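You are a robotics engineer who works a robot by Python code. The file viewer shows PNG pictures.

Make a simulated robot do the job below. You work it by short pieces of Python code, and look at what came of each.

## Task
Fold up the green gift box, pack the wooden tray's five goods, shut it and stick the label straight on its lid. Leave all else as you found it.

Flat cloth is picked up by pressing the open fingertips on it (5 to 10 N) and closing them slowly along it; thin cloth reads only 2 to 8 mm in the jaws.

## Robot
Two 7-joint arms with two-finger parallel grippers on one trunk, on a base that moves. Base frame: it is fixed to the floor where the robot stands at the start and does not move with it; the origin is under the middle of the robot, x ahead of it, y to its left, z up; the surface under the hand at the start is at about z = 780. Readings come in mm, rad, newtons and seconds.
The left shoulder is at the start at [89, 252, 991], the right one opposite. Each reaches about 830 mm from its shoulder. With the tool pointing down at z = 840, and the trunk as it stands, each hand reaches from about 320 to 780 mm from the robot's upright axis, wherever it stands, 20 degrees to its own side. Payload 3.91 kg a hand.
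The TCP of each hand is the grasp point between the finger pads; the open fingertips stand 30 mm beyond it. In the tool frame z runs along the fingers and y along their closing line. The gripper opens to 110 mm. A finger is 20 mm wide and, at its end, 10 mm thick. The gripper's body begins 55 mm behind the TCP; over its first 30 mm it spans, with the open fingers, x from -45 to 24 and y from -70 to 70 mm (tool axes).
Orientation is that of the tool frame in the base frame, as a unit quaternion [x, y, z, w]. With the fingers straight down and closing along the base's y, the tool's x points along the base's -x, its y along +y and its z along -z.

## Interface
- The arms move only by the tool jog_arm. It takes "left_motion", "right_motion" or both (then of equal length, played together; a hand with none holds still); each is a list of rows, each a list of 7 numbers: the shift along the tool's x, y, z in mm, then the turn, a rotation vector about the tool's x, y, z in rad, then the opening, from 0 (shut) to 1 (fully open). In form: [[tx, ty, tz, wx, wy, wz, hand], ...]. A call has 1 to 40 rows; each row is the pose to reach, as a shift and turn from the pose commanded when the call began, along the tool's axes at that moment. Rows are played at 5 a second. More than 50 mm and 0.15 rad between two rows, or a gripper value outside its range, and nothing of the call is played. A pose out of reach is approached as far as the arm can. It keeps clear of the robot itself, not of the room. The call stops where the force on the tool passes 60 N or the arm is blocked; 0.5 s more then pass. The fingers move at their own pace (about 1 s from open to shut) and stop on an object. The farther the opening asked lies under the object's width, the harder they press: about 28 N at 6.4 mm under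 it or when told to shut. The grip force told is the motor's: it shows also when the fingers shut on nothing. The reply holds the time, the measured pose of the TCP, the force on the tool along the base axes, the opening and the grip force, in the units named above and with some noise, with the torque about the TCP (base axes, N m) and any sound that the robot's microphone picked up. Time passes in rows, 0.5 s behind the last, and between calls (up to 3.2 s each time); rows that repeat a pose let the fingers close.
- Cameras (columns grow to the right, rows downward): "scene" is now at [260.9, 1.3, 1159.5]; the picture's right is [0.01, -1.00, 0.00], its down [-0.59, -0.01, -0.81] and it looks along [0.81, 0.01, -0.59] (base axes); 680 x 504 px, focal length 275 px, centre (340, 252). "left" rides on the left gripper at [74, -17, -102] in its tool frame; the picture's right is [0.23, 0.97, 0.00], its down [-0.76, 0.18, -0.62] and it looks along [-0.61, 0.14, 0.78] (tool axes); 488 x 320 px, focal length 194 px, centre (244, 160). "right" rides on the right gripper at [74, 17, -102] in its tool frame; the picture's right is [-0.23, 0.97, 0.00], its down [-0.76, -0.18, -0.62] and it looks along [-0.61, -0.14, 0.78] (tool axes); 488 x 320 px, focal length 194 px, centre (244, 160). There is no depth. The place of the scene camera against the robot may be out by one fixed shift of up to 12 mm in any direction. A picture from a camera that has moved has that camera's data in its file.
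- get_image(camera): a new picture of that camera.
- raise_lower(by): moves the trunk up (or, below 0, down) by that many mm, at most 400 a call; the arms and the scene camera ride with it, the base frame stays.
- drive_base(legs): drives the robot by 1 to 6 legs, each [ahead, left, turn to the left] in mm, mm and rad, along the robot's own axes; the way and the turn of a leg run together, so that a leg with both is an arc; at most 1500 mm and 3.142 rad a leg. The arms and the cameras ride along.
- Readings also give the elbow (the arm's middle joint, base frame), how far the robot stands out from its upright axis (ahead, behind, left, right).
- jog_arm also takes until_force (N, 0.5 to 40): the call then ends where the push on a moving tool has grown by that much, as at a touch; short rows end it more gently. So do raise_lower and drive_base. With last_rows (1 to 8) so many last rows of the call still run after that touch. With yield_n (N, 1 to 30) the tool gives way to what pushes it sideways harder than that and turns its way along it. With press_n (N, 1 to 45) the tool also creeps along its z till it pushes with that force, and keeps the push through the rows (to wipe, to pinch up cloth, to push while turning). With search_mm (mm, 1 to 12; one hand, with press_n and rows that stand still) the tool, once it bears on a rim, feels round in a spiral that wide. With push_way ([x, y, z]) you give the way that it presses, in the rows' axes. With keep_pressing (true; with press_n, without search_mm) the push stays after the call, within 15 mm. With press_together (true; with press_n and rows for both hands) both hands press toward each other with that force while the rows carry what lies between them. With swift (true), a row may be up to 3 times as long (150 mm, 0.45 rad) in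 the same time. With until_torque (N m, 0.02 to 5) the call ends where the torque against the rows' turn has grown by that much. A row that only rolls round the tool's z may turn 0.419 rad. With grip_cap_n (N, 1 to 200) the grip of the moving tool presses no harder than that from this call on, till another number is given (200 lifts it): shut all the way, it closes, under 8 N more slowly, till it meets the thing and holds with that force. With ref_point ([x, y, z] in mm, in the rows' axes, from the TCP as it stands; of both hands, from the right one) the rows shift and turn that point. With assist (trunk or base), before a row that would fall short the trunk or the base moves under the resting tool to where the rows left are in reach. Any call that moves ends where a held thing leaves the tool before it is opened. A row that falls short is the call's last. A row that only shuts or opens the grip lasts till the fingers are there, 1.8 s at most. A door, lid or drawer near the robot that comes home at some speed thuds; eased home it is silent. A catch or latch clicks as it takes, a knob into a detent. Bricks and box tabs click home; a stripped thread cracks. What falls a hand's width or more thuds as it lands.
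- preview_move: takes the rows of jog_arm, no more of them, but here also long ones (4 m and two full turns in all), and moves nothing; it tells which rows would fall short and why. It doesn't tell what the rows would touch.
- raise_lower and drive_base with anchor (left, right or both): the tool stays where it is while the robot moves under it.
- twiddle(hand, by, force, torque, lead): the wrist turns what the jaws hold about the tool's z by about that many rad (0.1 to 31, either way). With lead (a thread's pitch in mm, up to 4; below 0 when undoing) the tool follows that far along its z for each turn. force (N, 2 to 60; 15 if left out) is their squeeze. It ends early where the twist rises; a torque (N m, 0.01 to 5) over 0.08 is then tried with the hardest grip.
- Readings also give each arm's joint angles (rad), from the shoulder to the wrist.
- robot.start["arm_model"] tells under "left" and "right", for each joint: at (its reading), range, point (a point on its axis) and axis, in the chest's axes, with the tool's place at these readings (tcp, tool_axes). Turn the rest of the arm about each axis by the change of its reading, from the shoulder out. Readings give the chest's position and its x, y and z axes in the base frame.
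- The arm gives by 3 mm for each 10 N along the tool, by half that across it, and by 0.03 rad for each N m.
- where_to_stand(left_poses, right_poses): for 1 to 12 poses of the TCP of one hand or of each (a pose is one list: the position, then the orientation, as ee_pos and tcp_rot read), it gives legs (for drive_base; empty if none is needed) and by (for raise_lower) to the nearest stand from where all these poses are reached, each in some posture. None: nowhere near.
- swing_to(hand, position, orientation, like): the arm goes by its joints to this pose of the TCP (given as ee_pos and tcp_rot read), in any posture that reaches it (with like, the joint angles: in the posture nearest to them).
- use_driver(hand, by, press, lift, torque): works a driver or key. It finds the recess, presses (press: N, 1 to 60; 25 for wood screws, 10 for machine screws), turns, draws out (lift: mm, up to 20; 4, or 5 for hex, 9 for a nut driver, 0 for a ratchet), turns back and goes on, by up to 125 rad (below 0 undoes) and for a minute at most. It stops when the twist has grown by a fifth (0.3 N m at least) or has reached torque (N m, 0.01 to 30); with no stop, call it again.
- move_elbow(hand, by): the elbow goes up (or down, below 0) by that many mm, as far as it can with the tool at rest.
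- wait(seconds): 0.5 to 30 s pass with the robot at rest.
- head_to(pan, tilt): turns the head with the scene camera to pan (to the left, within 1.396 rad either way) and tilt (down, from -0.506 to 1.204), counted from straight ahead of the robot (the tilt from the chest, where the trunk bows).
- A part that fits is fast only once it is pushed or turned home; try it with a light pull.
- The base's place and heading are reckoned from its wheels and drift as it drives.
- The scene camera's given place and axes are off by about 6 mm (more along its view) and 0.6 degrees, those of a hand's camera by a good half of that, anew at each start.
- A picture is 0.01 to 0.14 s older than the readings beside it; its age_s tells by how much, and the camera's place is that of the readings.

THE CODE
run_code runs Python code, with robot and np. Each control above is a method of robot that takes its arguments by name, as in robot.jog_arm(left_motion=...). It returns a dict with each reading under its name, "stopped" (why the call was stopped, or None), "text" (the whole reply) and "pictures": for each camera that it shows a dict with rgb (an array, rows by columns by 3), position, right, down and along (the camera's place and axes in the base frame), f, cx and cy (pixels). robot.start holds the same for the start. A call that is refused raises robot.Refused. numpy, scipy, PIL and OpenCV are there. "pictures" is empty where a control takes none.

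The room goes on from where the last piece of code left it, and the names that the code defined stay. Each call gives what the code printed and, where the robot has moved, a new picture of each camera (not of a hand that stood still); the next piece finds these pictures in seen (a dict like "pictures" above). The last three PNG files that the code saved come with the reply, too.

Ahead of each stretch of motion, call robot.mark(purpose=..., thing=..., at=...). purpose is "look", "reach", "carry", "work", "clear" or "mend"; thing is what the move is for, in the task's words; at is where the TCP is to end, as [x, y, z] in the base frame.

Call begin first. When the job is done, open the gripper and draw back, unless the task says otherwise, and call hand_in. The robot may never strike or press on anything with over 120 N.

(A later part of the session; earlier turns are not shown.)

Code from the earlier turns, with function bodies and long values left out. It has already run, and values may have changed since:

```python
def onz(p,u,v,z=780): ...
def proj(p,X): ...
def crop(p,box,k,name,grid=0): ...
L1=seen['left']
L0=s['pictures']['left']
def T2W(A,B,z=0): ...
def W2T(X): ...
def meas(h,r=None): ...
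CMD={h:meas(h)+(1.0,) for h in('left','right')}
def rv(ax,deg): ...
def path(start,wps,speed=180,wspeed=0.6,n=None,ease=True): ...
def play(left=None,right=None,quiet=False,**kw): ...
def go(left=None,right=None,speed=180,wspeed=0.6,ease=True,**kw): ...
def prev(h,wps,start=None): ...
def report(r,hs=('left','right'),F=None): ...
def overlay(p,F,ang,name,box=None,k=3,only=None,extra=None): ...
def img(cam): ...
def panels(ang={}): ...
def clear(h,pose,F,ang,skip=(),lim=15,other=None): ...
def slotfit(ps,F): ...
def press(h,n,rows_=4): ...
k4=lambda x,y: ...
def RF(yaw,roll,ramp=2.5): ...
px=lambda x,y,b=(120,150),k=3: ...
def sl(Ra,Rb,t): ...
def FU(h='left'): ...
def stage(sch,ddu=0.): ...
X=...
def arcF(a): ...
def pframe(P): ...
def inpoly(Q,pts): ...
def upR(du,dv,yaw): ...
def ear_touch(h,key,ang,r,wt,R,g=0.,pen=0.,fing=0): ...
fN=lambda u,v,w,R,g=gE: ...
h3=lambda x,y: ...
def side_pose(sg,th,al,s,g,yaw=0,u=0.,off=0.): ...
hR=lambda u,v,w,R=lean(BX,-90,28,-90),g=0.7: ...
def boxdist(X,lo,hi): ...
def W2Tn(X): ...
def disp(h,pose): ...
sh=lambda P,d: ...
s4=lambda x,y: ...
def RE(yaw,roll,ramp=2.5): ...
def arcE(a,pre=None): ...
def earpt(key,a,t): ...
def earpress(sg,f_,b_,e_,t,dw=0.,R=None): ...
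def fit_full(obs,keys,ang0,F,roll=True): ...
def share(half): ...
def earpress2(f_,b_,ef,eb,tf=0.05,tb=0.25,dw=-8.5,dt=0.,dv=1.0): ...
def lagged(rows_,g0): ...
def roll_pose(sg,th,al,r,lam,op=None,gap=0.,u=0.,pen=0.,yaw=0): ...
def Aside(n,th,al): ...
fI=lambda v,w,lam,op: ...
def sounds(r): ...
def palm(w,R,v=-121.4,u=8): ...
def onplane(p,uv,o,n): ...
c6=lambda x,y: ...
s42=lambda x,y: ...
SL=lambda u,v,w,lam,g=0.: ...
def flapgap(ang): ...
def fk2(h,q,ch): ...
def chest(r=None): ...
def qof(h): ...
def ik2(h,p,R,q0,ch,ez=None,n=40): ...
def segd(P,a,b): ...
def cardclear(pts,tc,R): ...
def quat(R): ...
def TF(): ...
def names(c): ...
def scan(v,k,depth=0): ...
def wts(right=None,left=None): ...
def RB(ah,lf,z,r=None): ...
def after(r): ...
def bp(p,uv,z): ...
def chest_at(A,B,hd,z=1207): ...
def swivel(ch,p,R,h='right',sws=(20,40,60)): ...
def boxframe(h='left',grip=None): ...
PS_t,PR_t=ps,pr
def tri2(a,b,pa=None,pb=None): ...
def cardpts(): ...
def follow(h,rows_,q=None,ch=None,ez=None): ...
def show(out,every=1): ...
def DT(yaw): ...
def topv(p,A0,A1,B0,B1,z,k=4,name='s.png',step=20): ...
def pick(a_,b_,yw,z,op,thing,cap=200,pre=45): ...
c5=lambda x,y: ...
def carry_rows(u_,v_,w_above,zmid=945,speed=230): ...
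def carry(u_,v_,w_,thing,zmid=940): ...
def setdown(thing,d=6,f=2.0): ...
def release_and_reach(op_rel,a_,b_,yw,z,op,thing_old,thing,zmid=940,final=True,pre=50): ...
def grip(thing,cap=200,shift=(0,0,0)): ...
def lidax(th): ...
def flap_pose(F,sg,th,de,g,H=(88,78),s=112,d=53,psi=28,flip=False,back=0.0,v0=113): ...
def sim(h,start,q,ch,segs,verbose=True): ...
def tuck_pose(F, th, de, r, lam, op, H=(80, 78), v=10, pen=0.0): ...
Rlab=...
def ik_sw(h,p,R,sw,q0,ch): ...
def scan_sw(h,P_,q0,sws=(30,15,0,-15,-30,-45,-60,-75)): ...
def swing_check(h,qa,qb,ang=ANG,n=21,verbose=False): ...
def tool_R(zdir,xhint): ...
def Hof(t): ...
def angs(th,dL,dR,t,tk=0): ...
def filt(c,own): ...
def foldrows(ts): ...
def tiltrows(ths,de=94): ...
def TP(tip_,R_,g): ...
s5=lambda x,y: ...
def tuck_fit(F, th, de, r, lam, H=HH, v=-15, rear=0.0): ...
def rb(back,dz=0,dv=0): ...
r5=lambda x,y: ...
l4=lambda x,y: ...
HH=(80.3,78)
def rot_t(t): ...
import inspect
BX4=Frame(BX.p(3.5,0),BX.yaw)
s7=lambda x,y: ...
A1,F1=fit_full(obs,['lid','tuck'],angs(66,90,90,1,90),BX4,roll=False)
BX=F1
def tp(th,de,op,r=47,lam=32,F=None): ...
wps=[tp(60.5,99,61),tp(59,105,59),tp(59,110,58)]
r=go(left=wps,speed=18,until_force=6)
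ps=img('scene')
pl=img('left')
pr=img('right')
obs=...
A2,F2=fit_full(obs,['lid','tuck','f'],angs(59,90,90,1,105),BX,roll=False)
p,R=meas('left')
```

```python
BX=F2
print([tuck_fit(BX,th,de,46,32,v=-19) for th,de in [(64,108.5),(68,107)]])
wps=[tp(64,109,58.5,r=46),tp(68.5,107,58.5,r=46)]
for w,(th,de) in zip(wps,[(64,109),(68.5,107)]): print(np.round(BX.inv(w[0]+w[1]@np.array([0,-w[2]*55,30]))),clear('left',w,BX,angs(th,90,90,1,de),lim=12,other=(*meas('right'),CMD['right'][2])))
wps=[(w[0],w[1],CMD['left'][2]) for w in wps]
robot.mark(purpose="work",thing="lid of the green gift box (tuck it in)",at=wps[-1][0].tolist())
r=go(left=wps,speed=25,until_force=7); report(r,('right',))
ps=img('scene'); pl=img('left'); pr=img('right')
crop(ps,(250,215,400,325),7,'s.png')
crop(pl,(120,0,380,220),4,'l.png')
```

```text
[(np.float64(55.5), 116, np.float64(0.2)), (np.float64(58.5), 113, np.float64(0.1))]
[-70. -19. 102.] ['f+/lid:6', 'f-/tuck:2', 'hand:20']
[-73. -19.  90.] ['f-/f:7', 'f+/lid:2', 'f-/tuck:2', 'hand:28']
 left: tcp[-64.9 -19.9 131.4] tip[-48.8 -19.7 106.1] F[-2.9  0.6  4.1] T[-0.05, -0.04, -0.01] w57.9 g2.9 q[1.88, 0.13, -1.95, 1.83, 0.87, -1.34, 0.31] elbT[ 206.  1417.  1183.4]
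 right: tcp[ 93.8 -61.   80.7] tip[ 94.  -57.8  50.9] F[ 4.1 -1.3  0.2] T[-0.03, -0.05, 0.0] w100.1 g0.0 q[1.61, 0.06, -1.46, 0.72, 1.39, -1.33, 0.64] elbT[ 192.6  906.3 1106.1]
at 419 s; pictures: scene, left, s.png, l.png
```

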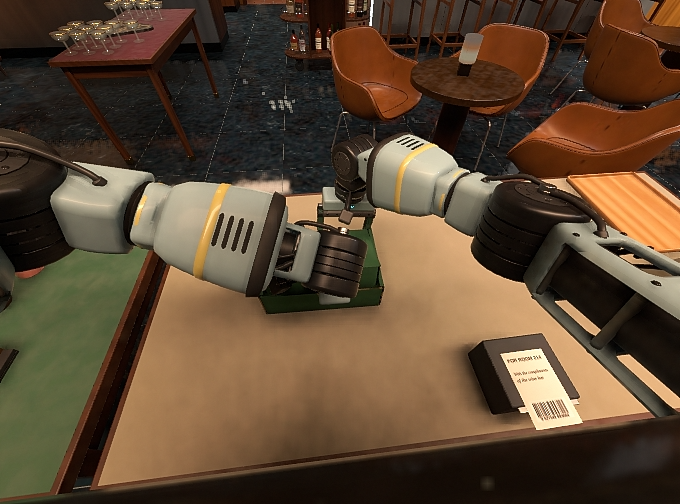

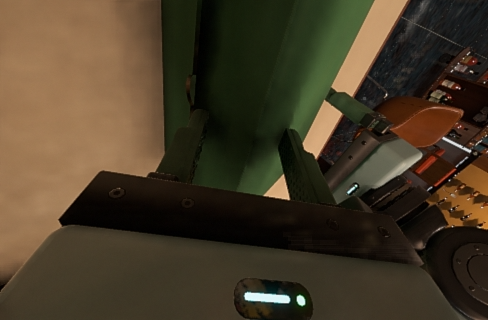

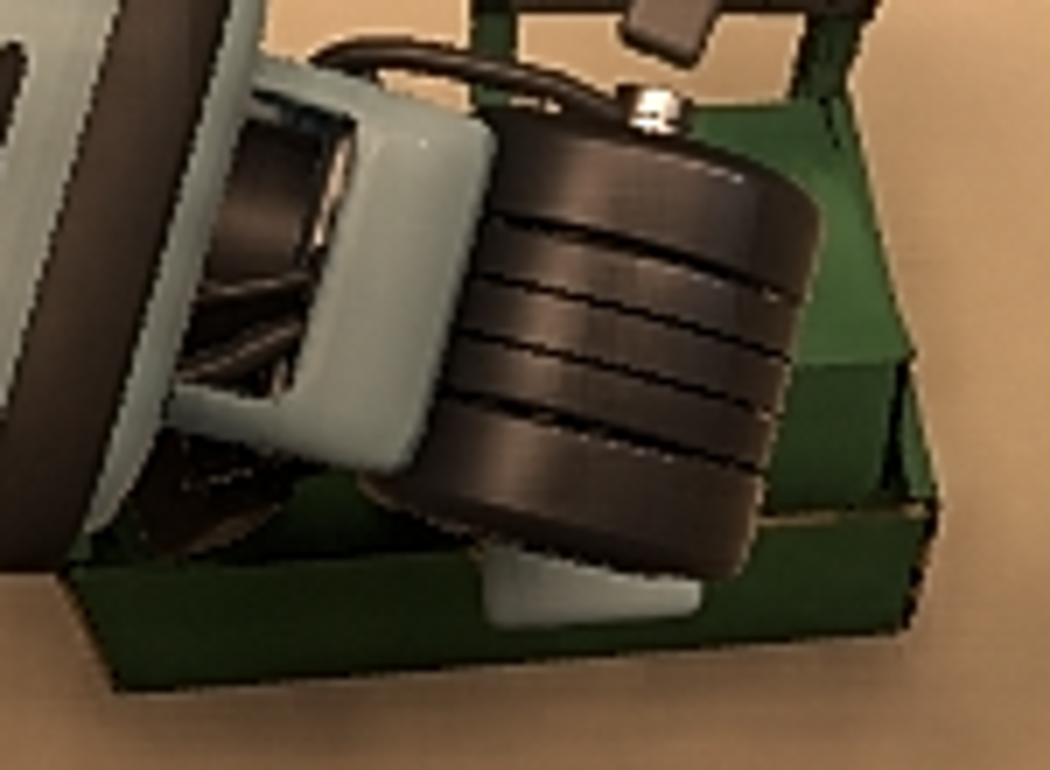

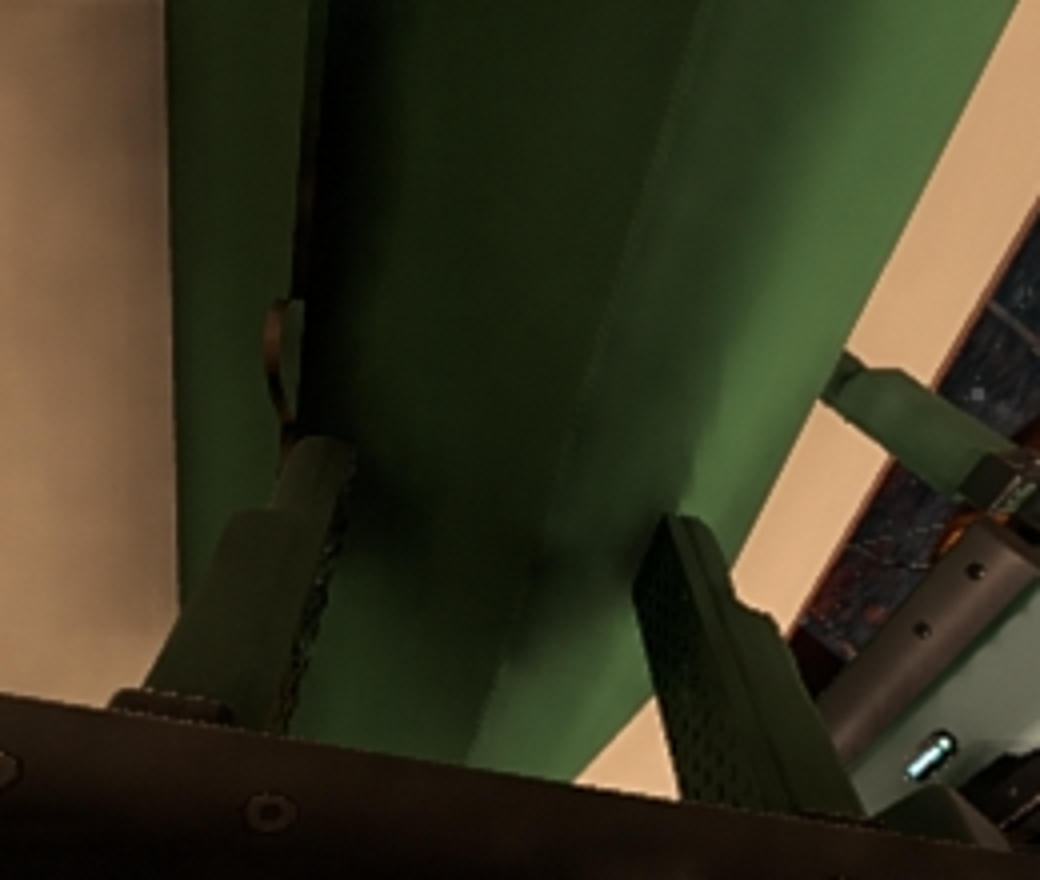

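```python
def lidpress(th,lam,op,s=113,v=-19,F=None):
    F=F or BX
    es,en=lidax(th); c_=np.array([HH[0],v,HH[1]])+s*es-2.5*en
    Rl=rv(np.array([0,1.,0]),-lam)@np.array([[0,1,0],[1,0,0],[0,0,-1.]])
    return (F.p(*(c_-Rl[:,1]*op/2-30*Rl[:,2])),F.R@Rl,op/110)
g_=CMD['left'][2]*110
print(BX.inv(CMD['left'][0]),BX.inv(lidpress(68.5,32,g_)[0]))
S_=[(71,24),(76,14),(83,7),(88,4),(92,3)]
wps=[lidpress(th,lam,g_) for th,lam in S_]
for w,(th,lam) in zip(wps,S_): print(np.round(BX.inv(w[0]+w[1]@np.array([0,-w[2]*55,30]))),clear('left',w,BX,angs(th,90,90,1,176-th),lim=12,other=(*meas('right'),CMD['right'][2])))
prev('left',wps)
```

```text
[-63.9 -19.  131.2] [-64.4 -19.  131.8]
[-79. -19.  94.] ['f+/lid:3', 'f-/tuck:7', 'hand:22']
[-85. -19.  94.] ['f+/lid:3', 'f-/tuck:10', 'hand:10']
[-89. -19.  87.] ['f+/lid:3', 'f-/tuck:12', 'hand:1']
[-90. -19.  80.] ['f-/f:9', 'f+/lid:3', 'hand:4']
[-91. -19.  74.] ['f-/f:9', 'f+/lid:3', 'hand:4']
left every row is in reach
at 419 s; pictures: scene
```

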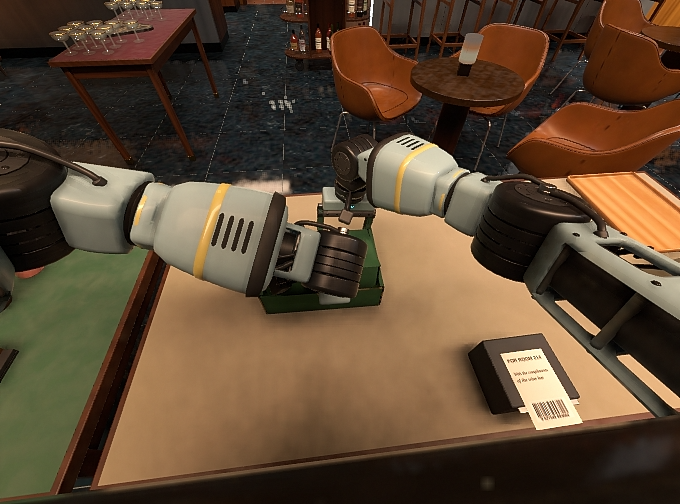

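```python
S_=[(70.5,27,65),(75,24,70),(82,22,70),(88,22,70),(92,22,70)]
wps=[lidpress(th,lam,op) for th,lam,op in S_]
pp=path(CMD['left'],wps,speed=25)
for w in pp:
    c_=BX.inv(w[0]+w[1]@np.array([0,w[2]*55,30])); th=90-np.degrees(np.arctan2(c_[2]-2.5-78,80.3-c_[0]))
    print(round(th,1),np.round(BX.inv(w[0]+w[1]@np.array([0,-w[2]*55,30]))),clear('left',w,BX,angs(th,90,90,1,176-th),lim=12,other=(*meas('right'),CMD['right'][2])))
prev('left',wps)
```

```text
69.8 [-80. -19.  89.] ['f-/f:10', 'f+/lid:3', 'f-/tuck:9', 'hand:28']
71.3 [-86. -19.  87.] ['f-/f:11', 'f+/lid:3', 'hand:29']
73.6 [-90. -19.  83.] ['f-/f:10', 'f+/lid:3', 'hand:30']
76.2 [-93. -19.  79.] ['f-/f:12', 'f+/lid:3', 'hand:30']
79.0 [-95. -19.  75.] ['f+/lid:3', 'hand:30']
81.9 [-96. -19.  70.] ['f+/lid:3', 'hand:30']
84.4 [-97. -19.  65.] ['f+/lid:3', 'hand:31']
86.7 [-97. -19.  61.] ['f+/lid:3', 'hand:31']
88.8 [-98. -19.  57.] ['f+/lid:3', 'hand:31']
90.6 [-98. -19.  53.] ['f+/lid:3', 'hand:32']
92.0 [-98. -19.  50.] ['f+/lid:3', 'hand:32']
left every row is in reach
at 419 s; pictures: scene
```

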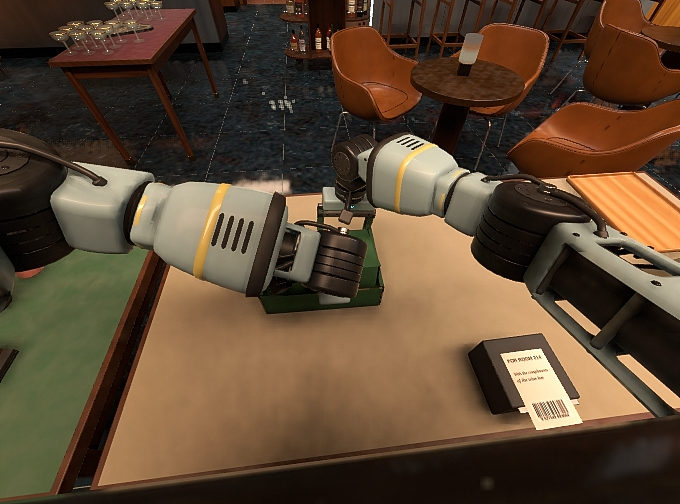

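```python
robot.mark(purpose="work",thing="lid of the green gift box (press it shut)",at=wps[-1][0].tolist())
r=play(left=pp,until_force=11); report(r,('right',)); print(sounds(r))
p,R=meas('left'); print(BX.inv(p+R@np.array([0,r['left_grip_width']/2,30])))
ps=img('scene'); pl=img('left'); pr=img('right')
crop(ps,(250,215,400,325),7,'s.png')
crop(pl,(120,0,380,220),4,'l.png')
```

```text
left: tcp[-76.3 -18.3  92.5] tip[-64.8 -18.1  64.8] F[2.3 0.4 1.4] T[-0.02, -0.15, 0.01] w70.9 g1.4 q[1.82, 0.13, -1.95, 1.75, 1.0, -1.27, 0.21] elbT[ 201.1 1415.6 1160.9]
 right: tcp[ 92.5 -60.2  79.1] tip[ 92.6 -56.9  49.3] F[ 0.7 -0.2  0.1] T[-0.01, 0.02, -0.03] w100.2 g0.0 q[1.61, 0.07, -1.46, 0.73, 1.39, -1.34, 0.65] elbT[ 200.1  903.5 1105.9]
[]
[-32.  -18.2  78.4]
at 421 s; pictures: scene, left, s.png, l.png
```

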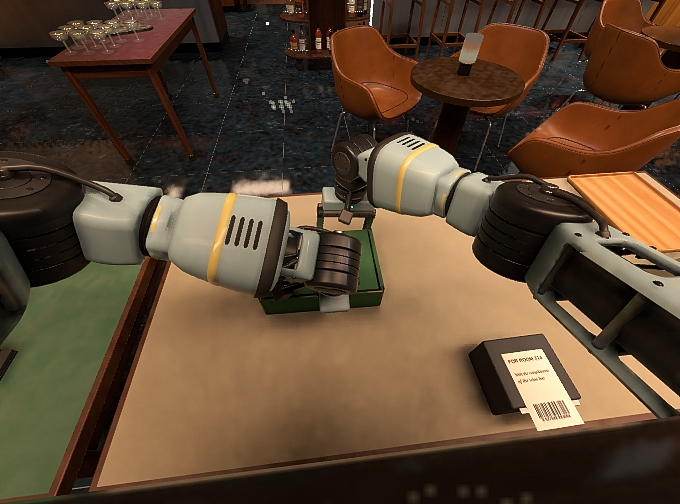

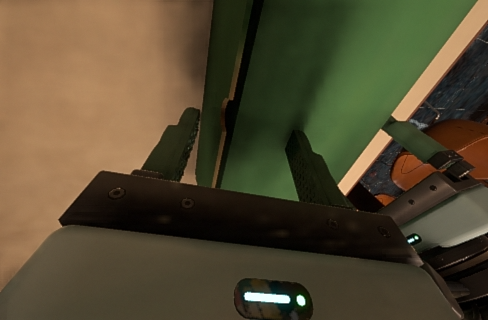

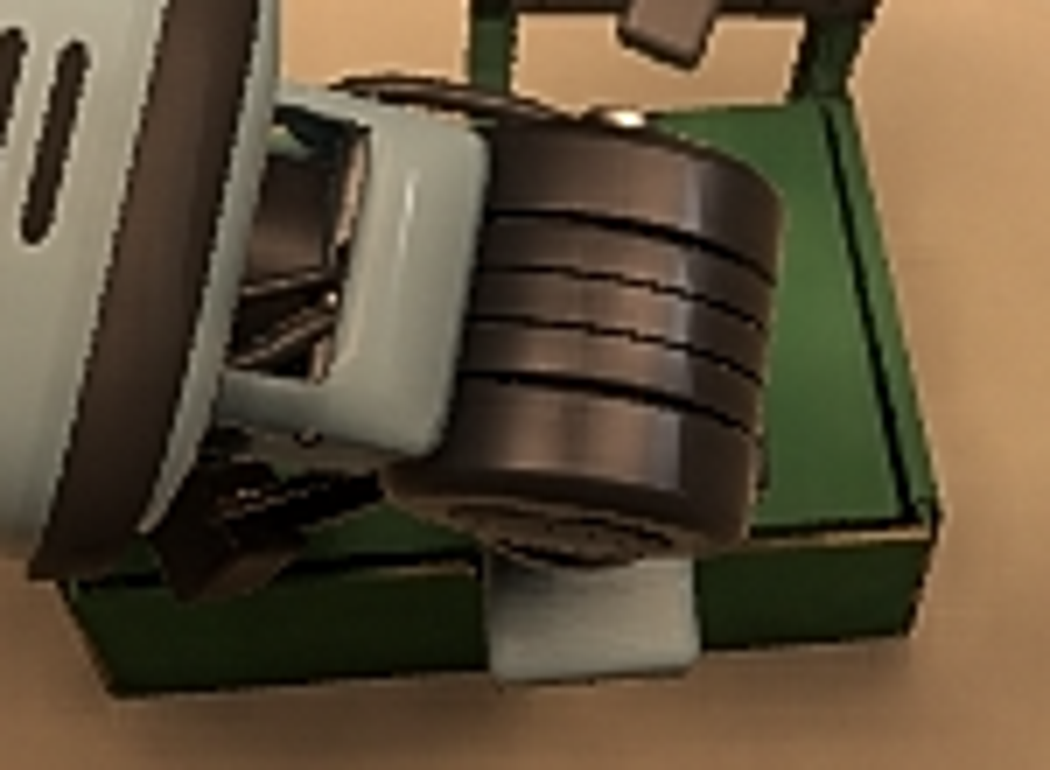

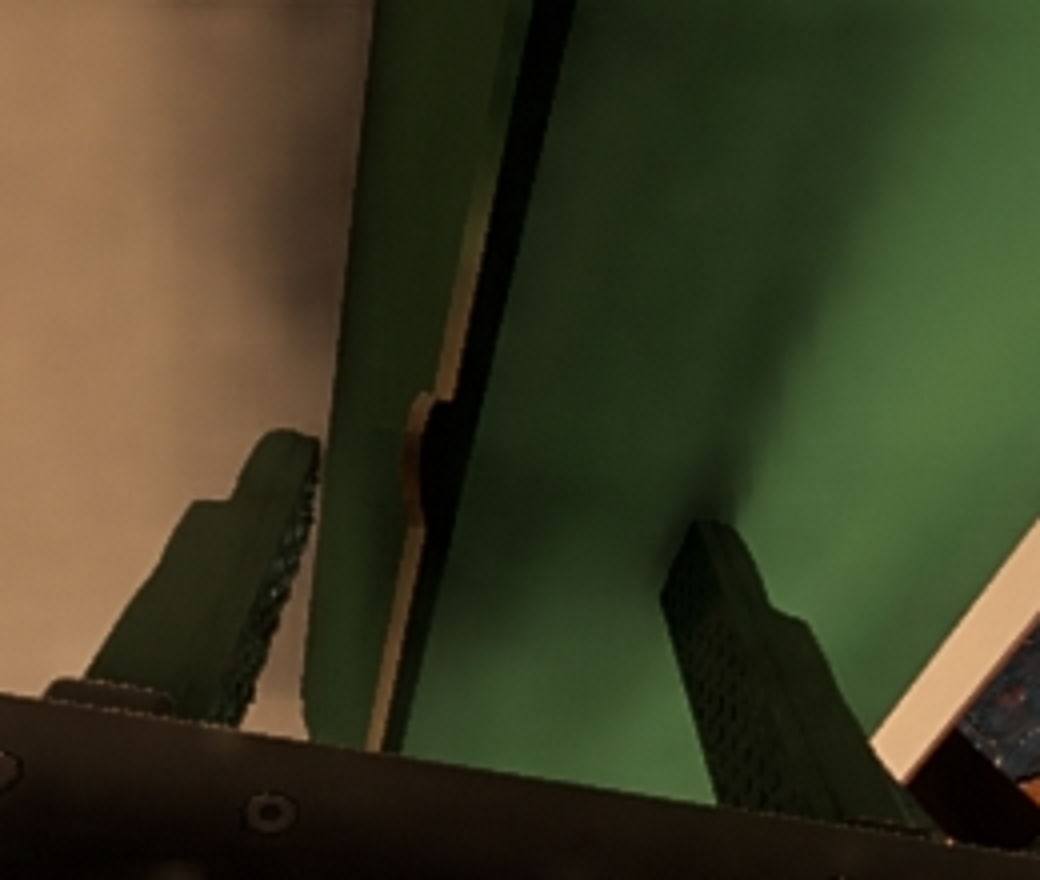

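```python
obs=[(ps,'lid',1,s7(898,510)),(ps,'base',0,s7(908,633)),(ps,'base',3,s7(112,696)),(ps,'f',1,s7(926,533)),(ps,'f',6,s7(76,590)),(ps,'lid',0,s7(822,104))]
A3,F3=fit_full(obs,['lid','f'],angs(90,90,90,1,88),BX,roll=False)
overlay(ps,F3,A3,'s.png',box=(250,215,400,325),k=7,only=['lid','tuck','f','b','oL','oR'])
overlay(pl,F3,A3,'l.png',box=(120,0,380,220),k=4,only=['lid','tuck','f','b','oL','oR'])
overlay(pr,F3,A3,'r.png',k=2,only=['lid','tuck','f','b','oL','oR'])
print(r['text'])
```

```text
{'lid': 89.8, 'f': 86.2} res [-0.3 -0.1 -0.3  0.3  1.2 -0.5  0.4 -0.3 -0.2  0.2 -0.5  0.7] shift [-1.1 -0.2] yaw -0.15 roll 0.0
clock: 421.3
left_ee_pos: [818.9, 536.0, 872.5]
left_tcp_rot: [0.759, 0.621, 0.127, 0.149]
left_ft_force: [2.3, 0.0, 1.4]
left_torque: [-0.05, -0.14, 0.01]
left_grip_width: 70.9
left_grasp_force: 1.4
left_joint angles: [1.824, 0.133, -1.95, 1.749, 0.997, -1.269, 0.213]
left_elbow: [793.5, 830.9, 1160.9]
right_ee_pos: [976.2, 461.9, 859.1]
right_tcp_rot: [0.091, 0.994, 0.054, 0.008]
right_ft_force: [0.7, -0.3, 0.1]
right_torque: [-0.01, 0.02, -0.03]
right_grip_width: 100.2
right_grasp_force: 0.0
right_joint angles: [1.609, 0.068, -1.459, 0.73, 1.386, -1.337, 0.648]
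right_elbow: [694.4, 328.5, 1105.9]
left joints allow a turn about the tool's z of: [3.491, -3.84]
trunk travel left (down, up): [-458.0, 56.0]
robot x, y, heading: [380.3, 632.3, -0.185]
stands out: [671.0, 280.0, 331.0, 317.0]
chest position: [402.7, 630.2, 1207.4]
chest axes: [[0.9275, -0.1733, -0.3314], [0.1837, 0.983, 0.0001], [0.3257, -0.0609, 0.9435]]
head pan, tilt: [-0.099, 0.901]
at 421 s; pictures: s.png, l.png, r.png
```

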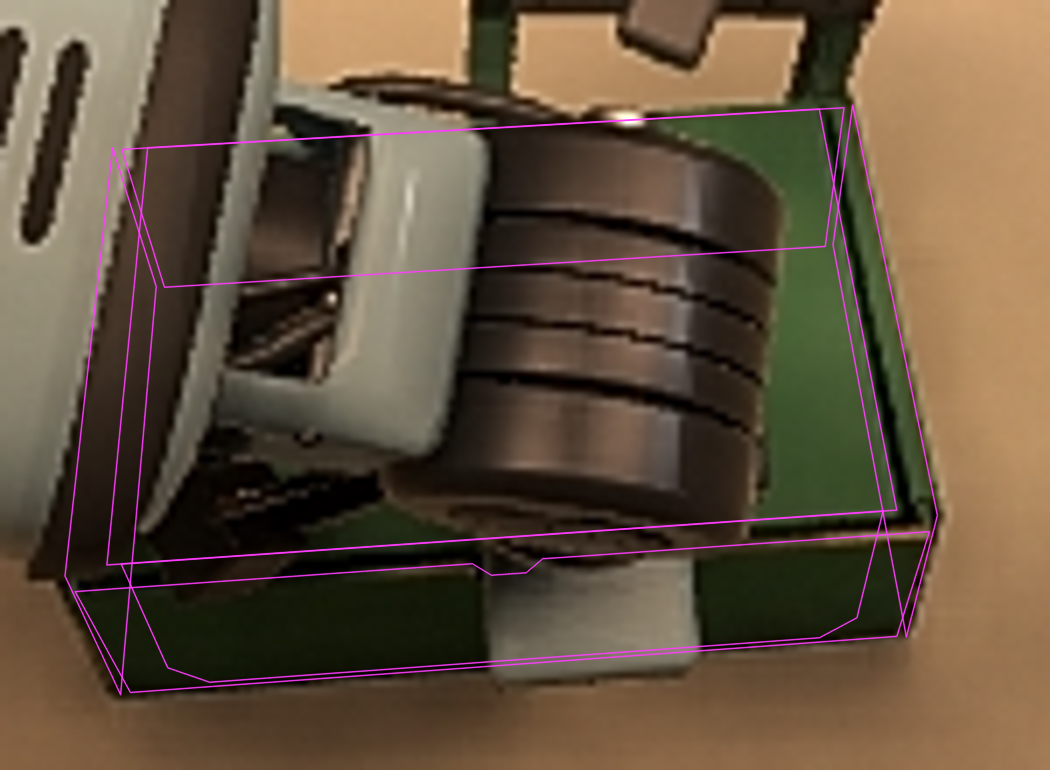

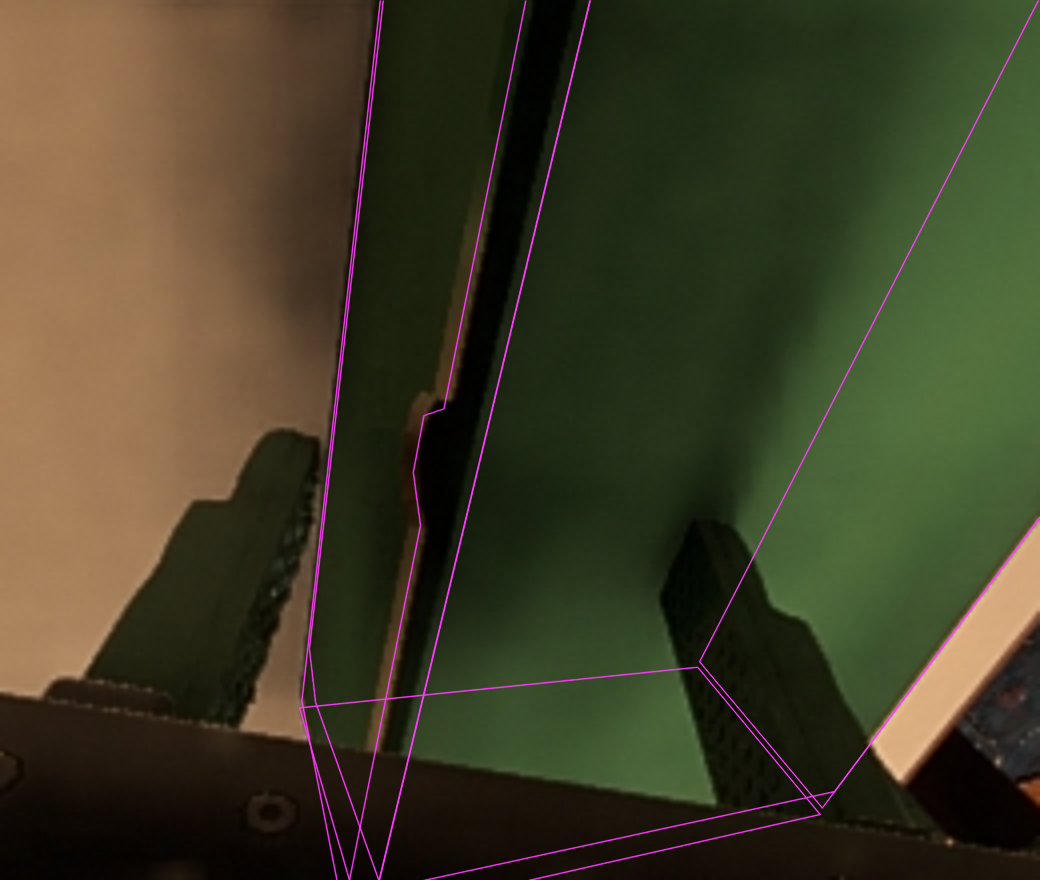

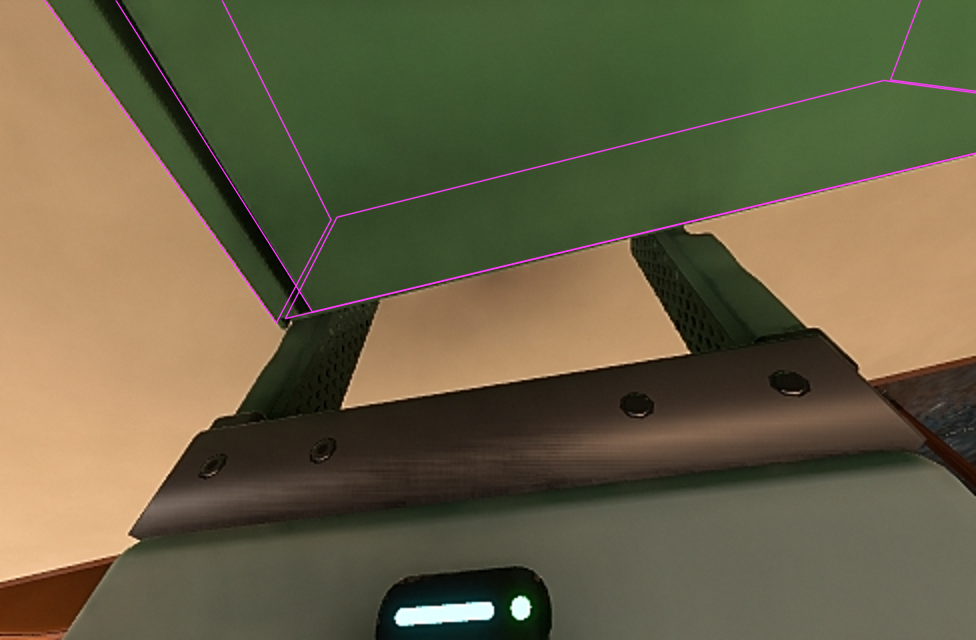

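```python
BX=F3
w1=lidpress(93.3,22,62,s=111.5); w2=lidpress(94,22,54,s=111.5)
print(BX.inv(w2[0]+w2[1]@np.array([0,-27,30])),BX.inv(w2[0]+w2[1]@np.array([0,27,30])))
pp=path(CMD['left'],[w1,w2],n=6)
robot.mark(purpose="work",thing="lid and front wall of the green gift box (press them home)",at=w2[0].tolist())
r=play(left=pp,until_force=8); report(r,('right',)); print(sounds(r))
p,R=meas('left'); g2=r['left_grip_width']/2; print(BX.inv(p+R@np.array([0,-g2,30])),BX.inv(p+R@np.array([0,g2,30])))
ps=img('scene'); pl=img('left'); pr=img('right')
crop(ps,(250,215,400,325),7,'s.png')
crop(pl,(120,0,380,220),4,'l.png')
```

```text
[-81.2 -19.   52.5] [-31.1 -19.   72.7]
 left: tcp[-68.7 -20.3  93.5] tip[-56.7 -20.2  66. ] F[-1.7  0.2  2.7] T[-0.01, -0.12, -0.06] w55.3 g1.3 q[1.83, 0.14, -1.95, 1.74, 0.99, -1.26, 0.21] elbT[ 202.1 1416.1 1160.9]
  >> ["stopped in row 6 (left hand): the force on the tool changed by as much as was asked; the commanded pose now lies on the row's line, as far along as the tool got"]
 right: tcp[ 93.5 -59.5  79.5] tip[ 93.6 -56.2  49.7] F[ 0.4 -0.1 -0.6] T[-0.03, -0.02, -0.03] w100.2 g0.1 q[1.61, 0.07, -1.46, 0.73, 1.39, -1.34, 0.65] elbT[ 200.1  903.5 1105.9]
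  >> ["stopped in row 6 (left hand): the force on the tool changed by as much as was asked; the commanded pose now lies on the row's line, as far along as the tool got"]
[]
[-82.1 -20.3  55. ] [-31.4 -20.2  77. ]
at 423 s; pictures: scene, left, s.png, l.png
```

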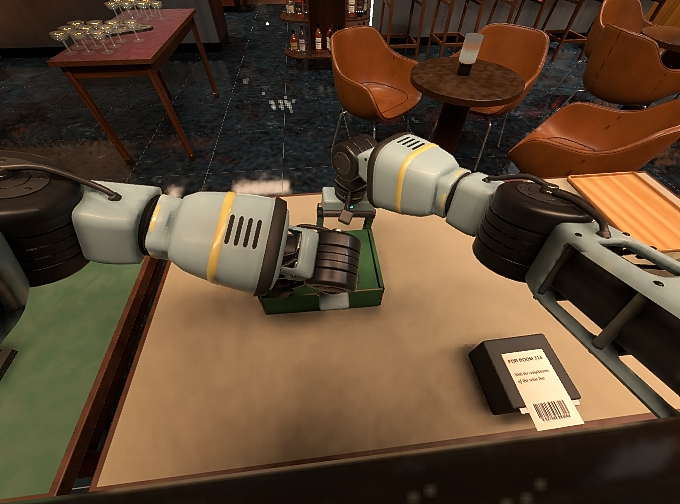

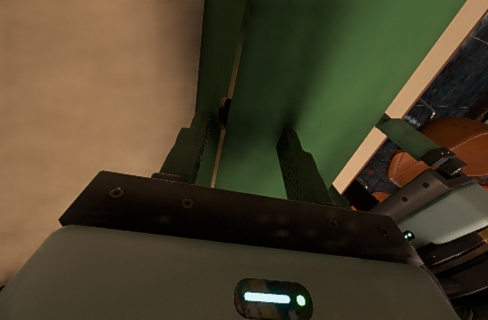

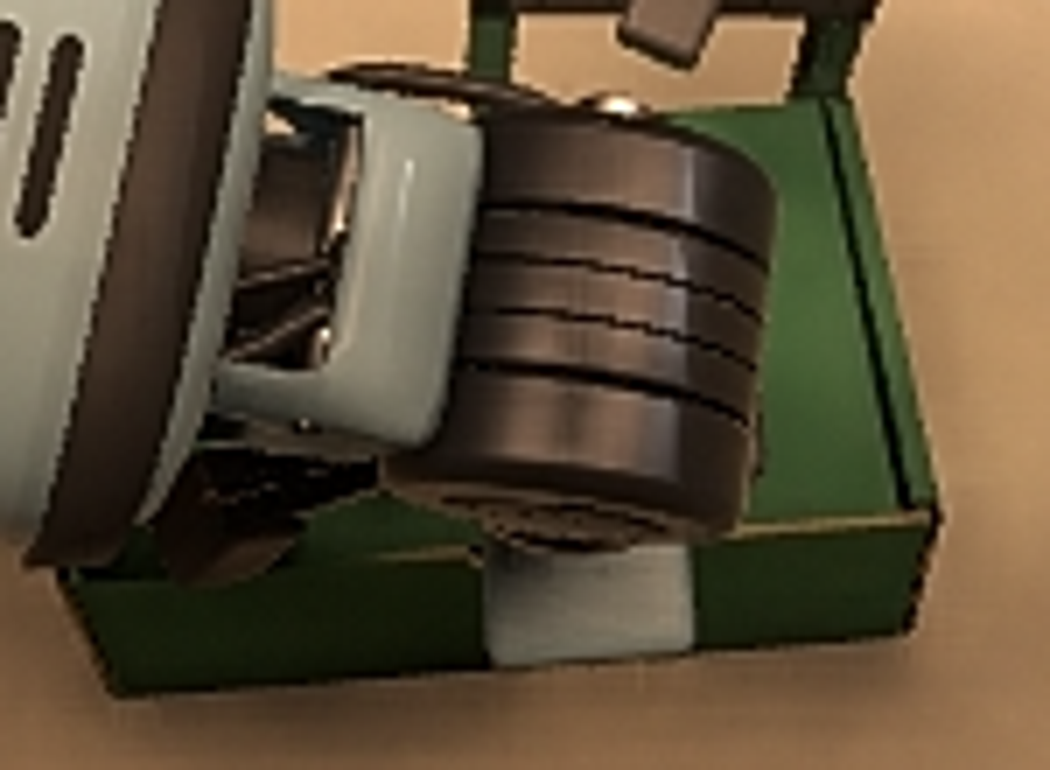

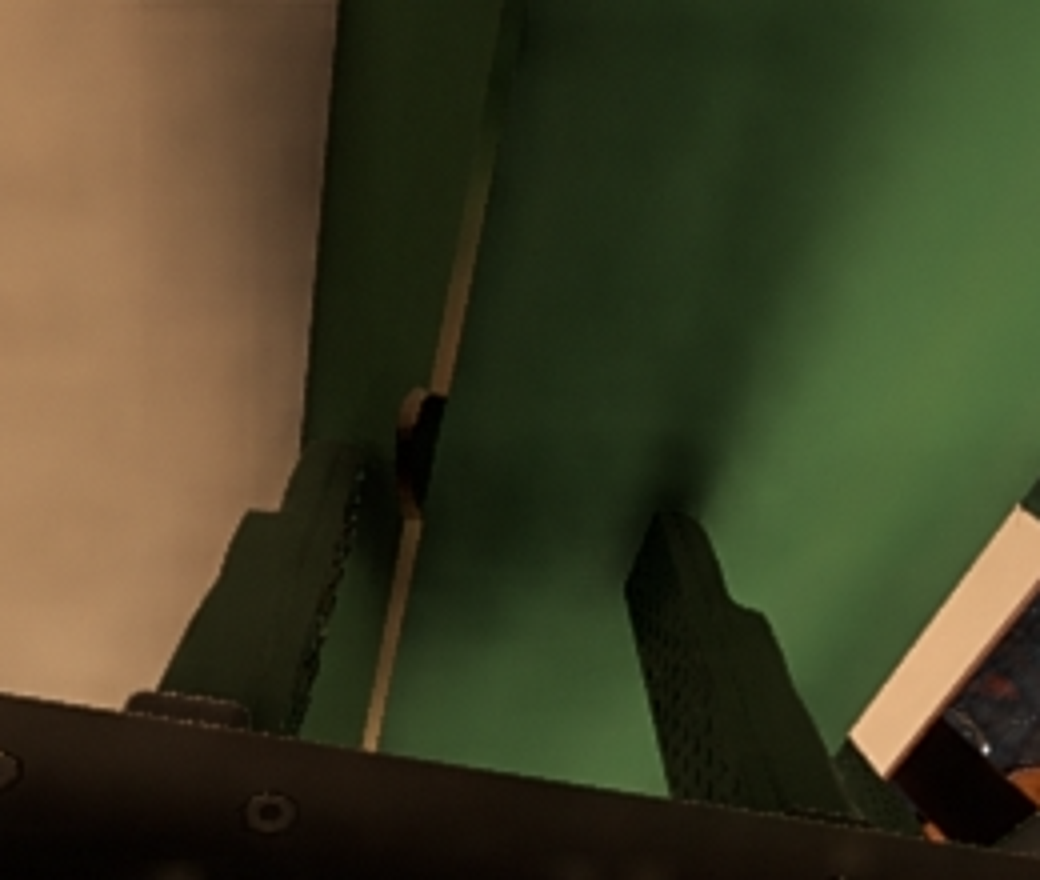

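```python
imgs=[img('scene') for _ in range(6)]
PS_l=dict(imgs[0]); PS_l['rgb']=np.mean([i['rgb'] for i in imgs],0).astype(np.uint8)
crop(PS_l,(460,322,600,442),8,'s.png',grid=10)
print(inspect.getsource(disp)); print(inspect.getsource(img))
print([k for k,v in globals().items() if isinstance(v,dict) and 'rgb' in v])
print(np.round(Rlab,3), np.round(PS_l['position'],1), W2T(PS_l['position']))
```

```text
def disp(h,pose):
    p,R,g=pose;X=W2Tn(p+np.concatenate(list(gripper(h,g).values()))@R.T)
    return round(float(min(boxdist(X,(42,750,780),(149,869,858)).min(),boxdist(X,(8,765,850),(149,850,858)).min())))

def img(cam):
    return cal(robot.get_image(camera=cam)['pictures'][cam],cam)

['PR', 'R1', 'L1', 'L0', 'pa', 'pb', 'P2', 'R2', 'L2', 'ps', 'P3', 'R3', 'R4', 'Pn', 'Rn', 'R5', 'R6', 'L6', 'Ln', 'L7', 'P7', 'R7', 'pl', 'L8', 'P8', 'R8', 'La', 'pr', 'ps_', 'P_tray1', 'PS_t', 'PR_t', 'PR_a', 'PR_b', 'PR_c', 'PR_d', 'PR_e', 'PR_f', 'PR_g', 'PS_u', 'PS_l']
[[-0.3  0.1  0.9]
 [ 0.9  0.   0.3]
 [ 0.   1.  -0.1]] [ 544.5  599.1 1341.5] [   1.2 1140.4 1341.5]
at 423 s; pictures: s.png
```

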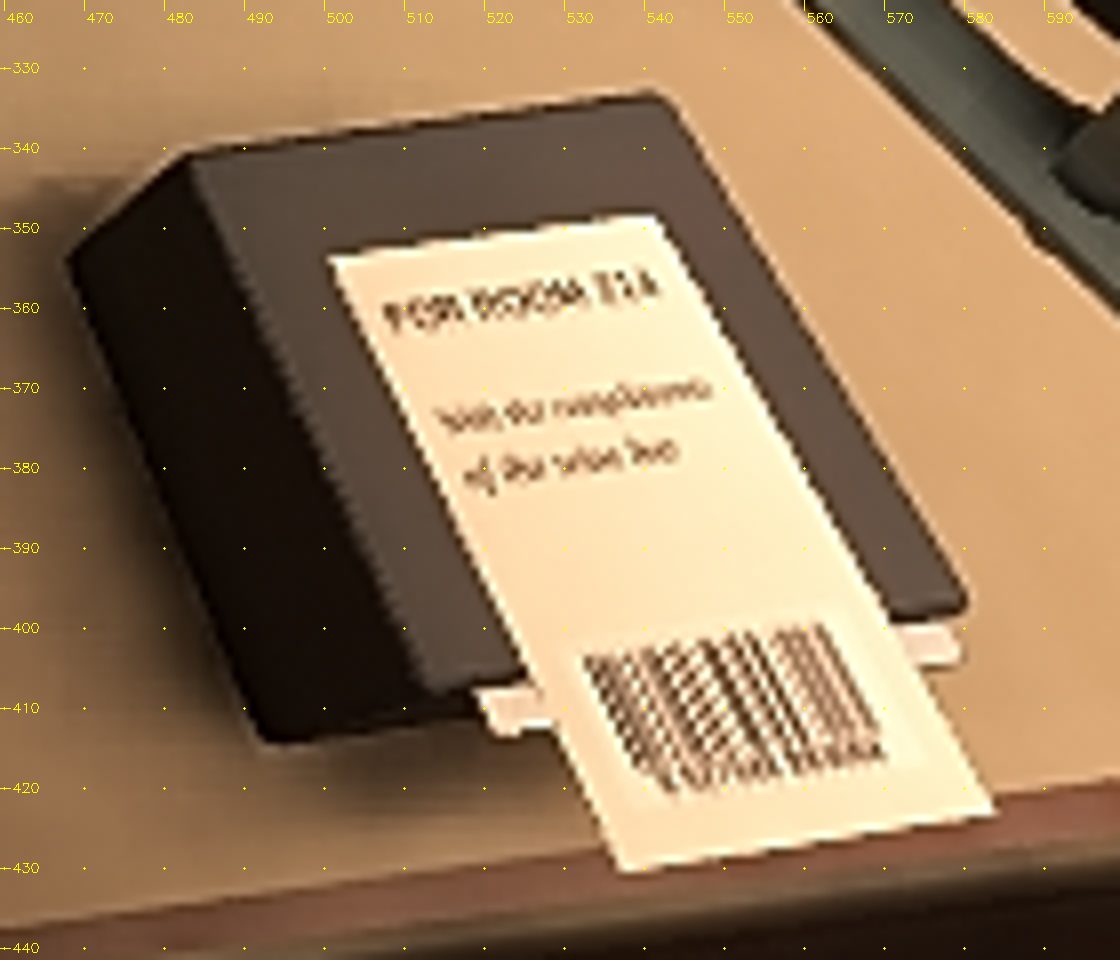

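```python
c8=lambda x,y: np.array([460+x/8-0.5,322+y/8-0.5])
LC=[c8(326,258),c8(655,212),c8(998,812),c8(620,872)]
for z in (850,856,862):
    P=[W2T(onz(PS_l,uv,z)) for uv in LC]; print(z,np.round(P,1).tolist(),[round(np.linalg.norm(P[i]-P[(i+1)%4]),1) for i in range(4)])
print('base', W2T(onz(PS_l,c8(65,262),780)),W2T(onz(PS_l,c8(265,742),780)))
for z in (850,853,856,859): print(z,W2T(onz(PS_l,c8(188,154),z)),W2T(onz(PS_l,c8(428,695),z)),W2T(onz(PS_l,c8(662,92),z)),W2T(onz(PS_l,c8(972,610),z)), 'plate',W2T(onz(PS_l,c8(495,736),z)),W2T(onz(PS_l,c8(964,660),z)))
X=T2W(40,805,856)
for k,v in list(globals().items()):
    if isinstance(v,dict) and 'rgb' in v:
        d=(X-v['position'])@v['along']
        if d>0:
            uv=proj(v,X)
            if 0<uv[0]<v['rgb'].shape[1] and 0<uv[1]<v['rgb'].shape[0]: print(k,np.round(uv),round(d),np.round(W2T(v['position'])))
```

```text
Traceback (most recent call last):
  File "code246", line 4, in <module>
    P=[W2T(onz(PS_l,uv,z)) for uv in LC]; print(z,np.round(P,1).tolist(),[round(np.linalg.norm(P[i]-P[(i+1)%4]),1) for i in range(4)])
           ~~~^^^^^^^^^^^
  File "code2", line 9, in onz
    o,d=ray(p,u,v); return o+d*(z-o[2])/d[2]
        ~~~^^^^^^^
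  File "code2", line 6, in ray
    d=np.array(p['along'])+np.array(p['right'])*(u-p['cx'])/p['f']+np.array(p['down'])*(v-p['cy'])/p['f']
                           ~~~~~~~~~~~~~~~~~~~~^^~~~~~~~~~~
ValueError: operands could not be broadcast together with shapes (3,) (2,)
at 423 s; pictures: none, as the robot has not moved
```

```python
oz=lambda p,uv,z: onz(p,uv[0],uv[1],z)
for z in (850,856,862):
    P=[W2T(oz(PS_l,uv,z)) for uv in LC]; print(z,np.round(P,1).tolist(),[round(float(np.linalg.norm(P[i]-P[(i+1)%4])),1) for i in range(4)])
print('base', W2T(oz(PS_l,c8(65,262),780)),W2T(oz(PS_l,c8(265,742),780)))
for z in (850,853,856,859): print(z,*[W2T(oz(PS_l,c8(*q),z))[:2] for q in [(188,154),(428,695),(662,92),(972,610),(495,736),(964,660)]])
X=T2W(40,805,856)
for k,v in list(globals().items()):
    if isinstance(v,dict) and 'rgb' in v:
        d=(X-v['position'])@v['along']
        if d>0:
            uv=proj(v,X)
            if 0<uv[0]<v['rgb'].shape[1] and 0<uv[1]<v['rgb'].shape[0]: print(k,np.round(uv),round(d),np.round(W2T(v['position'])))
```

```text
850 [[131.5, 841.8, 850.0], [134.8, 763.7, 850.0], [19.4, 759.8, 850.0], [16.6, 837.4, 850.0]] [78.2, 115.5, 77.6, 115.0]
856 [[129.9, 845.4, 856.0], [133.2, 768.3, 856.0], [19.2, 764.4, 856.0], [16.4, 841.1, 856.0]] [77.2, 114.1, 76.7, 113.6]
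862 [[128.4, 849.1, 862.0], [131.6, 772.9, 862.0], [19.0, 769.1, 862.0], [16.3, 844.8, 862.0]] [76.3, 112.7, 75.7, 112.2]
base [154.9 865.3 780. ] [ 49.2 860.2 780. ]
850 [156.7 862.7] [ 48.1 859.6] [161.2 747.1] [ 52.8 742.9] [ 40.2 849.9] [ 44.5 750.1]
853 [155.8 864.4] [ 47.8 861.3] [160.2 749.5] [ 52.5 745.4] [ 39.9 851.7] [ 44.2 752.5]
856 [154.8 866.1] [ 47.5 863. ] [159.2 751.9] [ 52.2 747.8] [ 39.7 853.4] [ 44.  754.9]
859 [153.9 867.8] [ 47.2 864.8] [158.3 754.3] [ 51.9 750.2] [ 39.5 855.2] [ 43.7 757.3]
R1 [431.  20.] 363 [   4.  457. 1304.]
L1 [233.  85.] 474 [-107.  767. 1342.]
L0 [227. 139.] 279 [-107.  765. 1093.]
pa [233.  85.] 474 [-107.  767. 1342.]
pb [431.  20.] 363 [   4.  457. 1304.]
P2 [561. 473.] 328 [  66. 1067. 1277.]
ps [551. 410.] 427 [   1. 1140. 1341.]
P3 [562. 474.] 326 [  67. 1067. 1275.]
Pn [573. 476.] 313 [  71. 1071. 1258.]
P7 [561. 472.] 328 [  65. 1068. 1276.]
P8 [561. 472.] 328 [  65. 1068. 1276.]
ps_ [568. 475.] 318 [  71. 1070. 1264.]
P_tray1 [517. 439.] 404 [  32. 1070. 1342.]
PS_t [194. 399.] 433 [  55.  563. 1342.]
PS_u [550. 410.] 427 [   1. 1140. 1342.]
PS_l [551. 410.] 427 [   1. 1140. 1341.]
at 423 s; pictures: none, as the robot has not moved
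```

```python
crop(PS_t,(110,310,250,440),8,'a.png',grid=10)
crop(L0,(150,40,330,180),6,'b.png',grid=10)
crop(L1,(180,30,300,120),9,'c.png',grid=10)
```

```text
at 423 s; pictures: a.png, b.png, c.png
```

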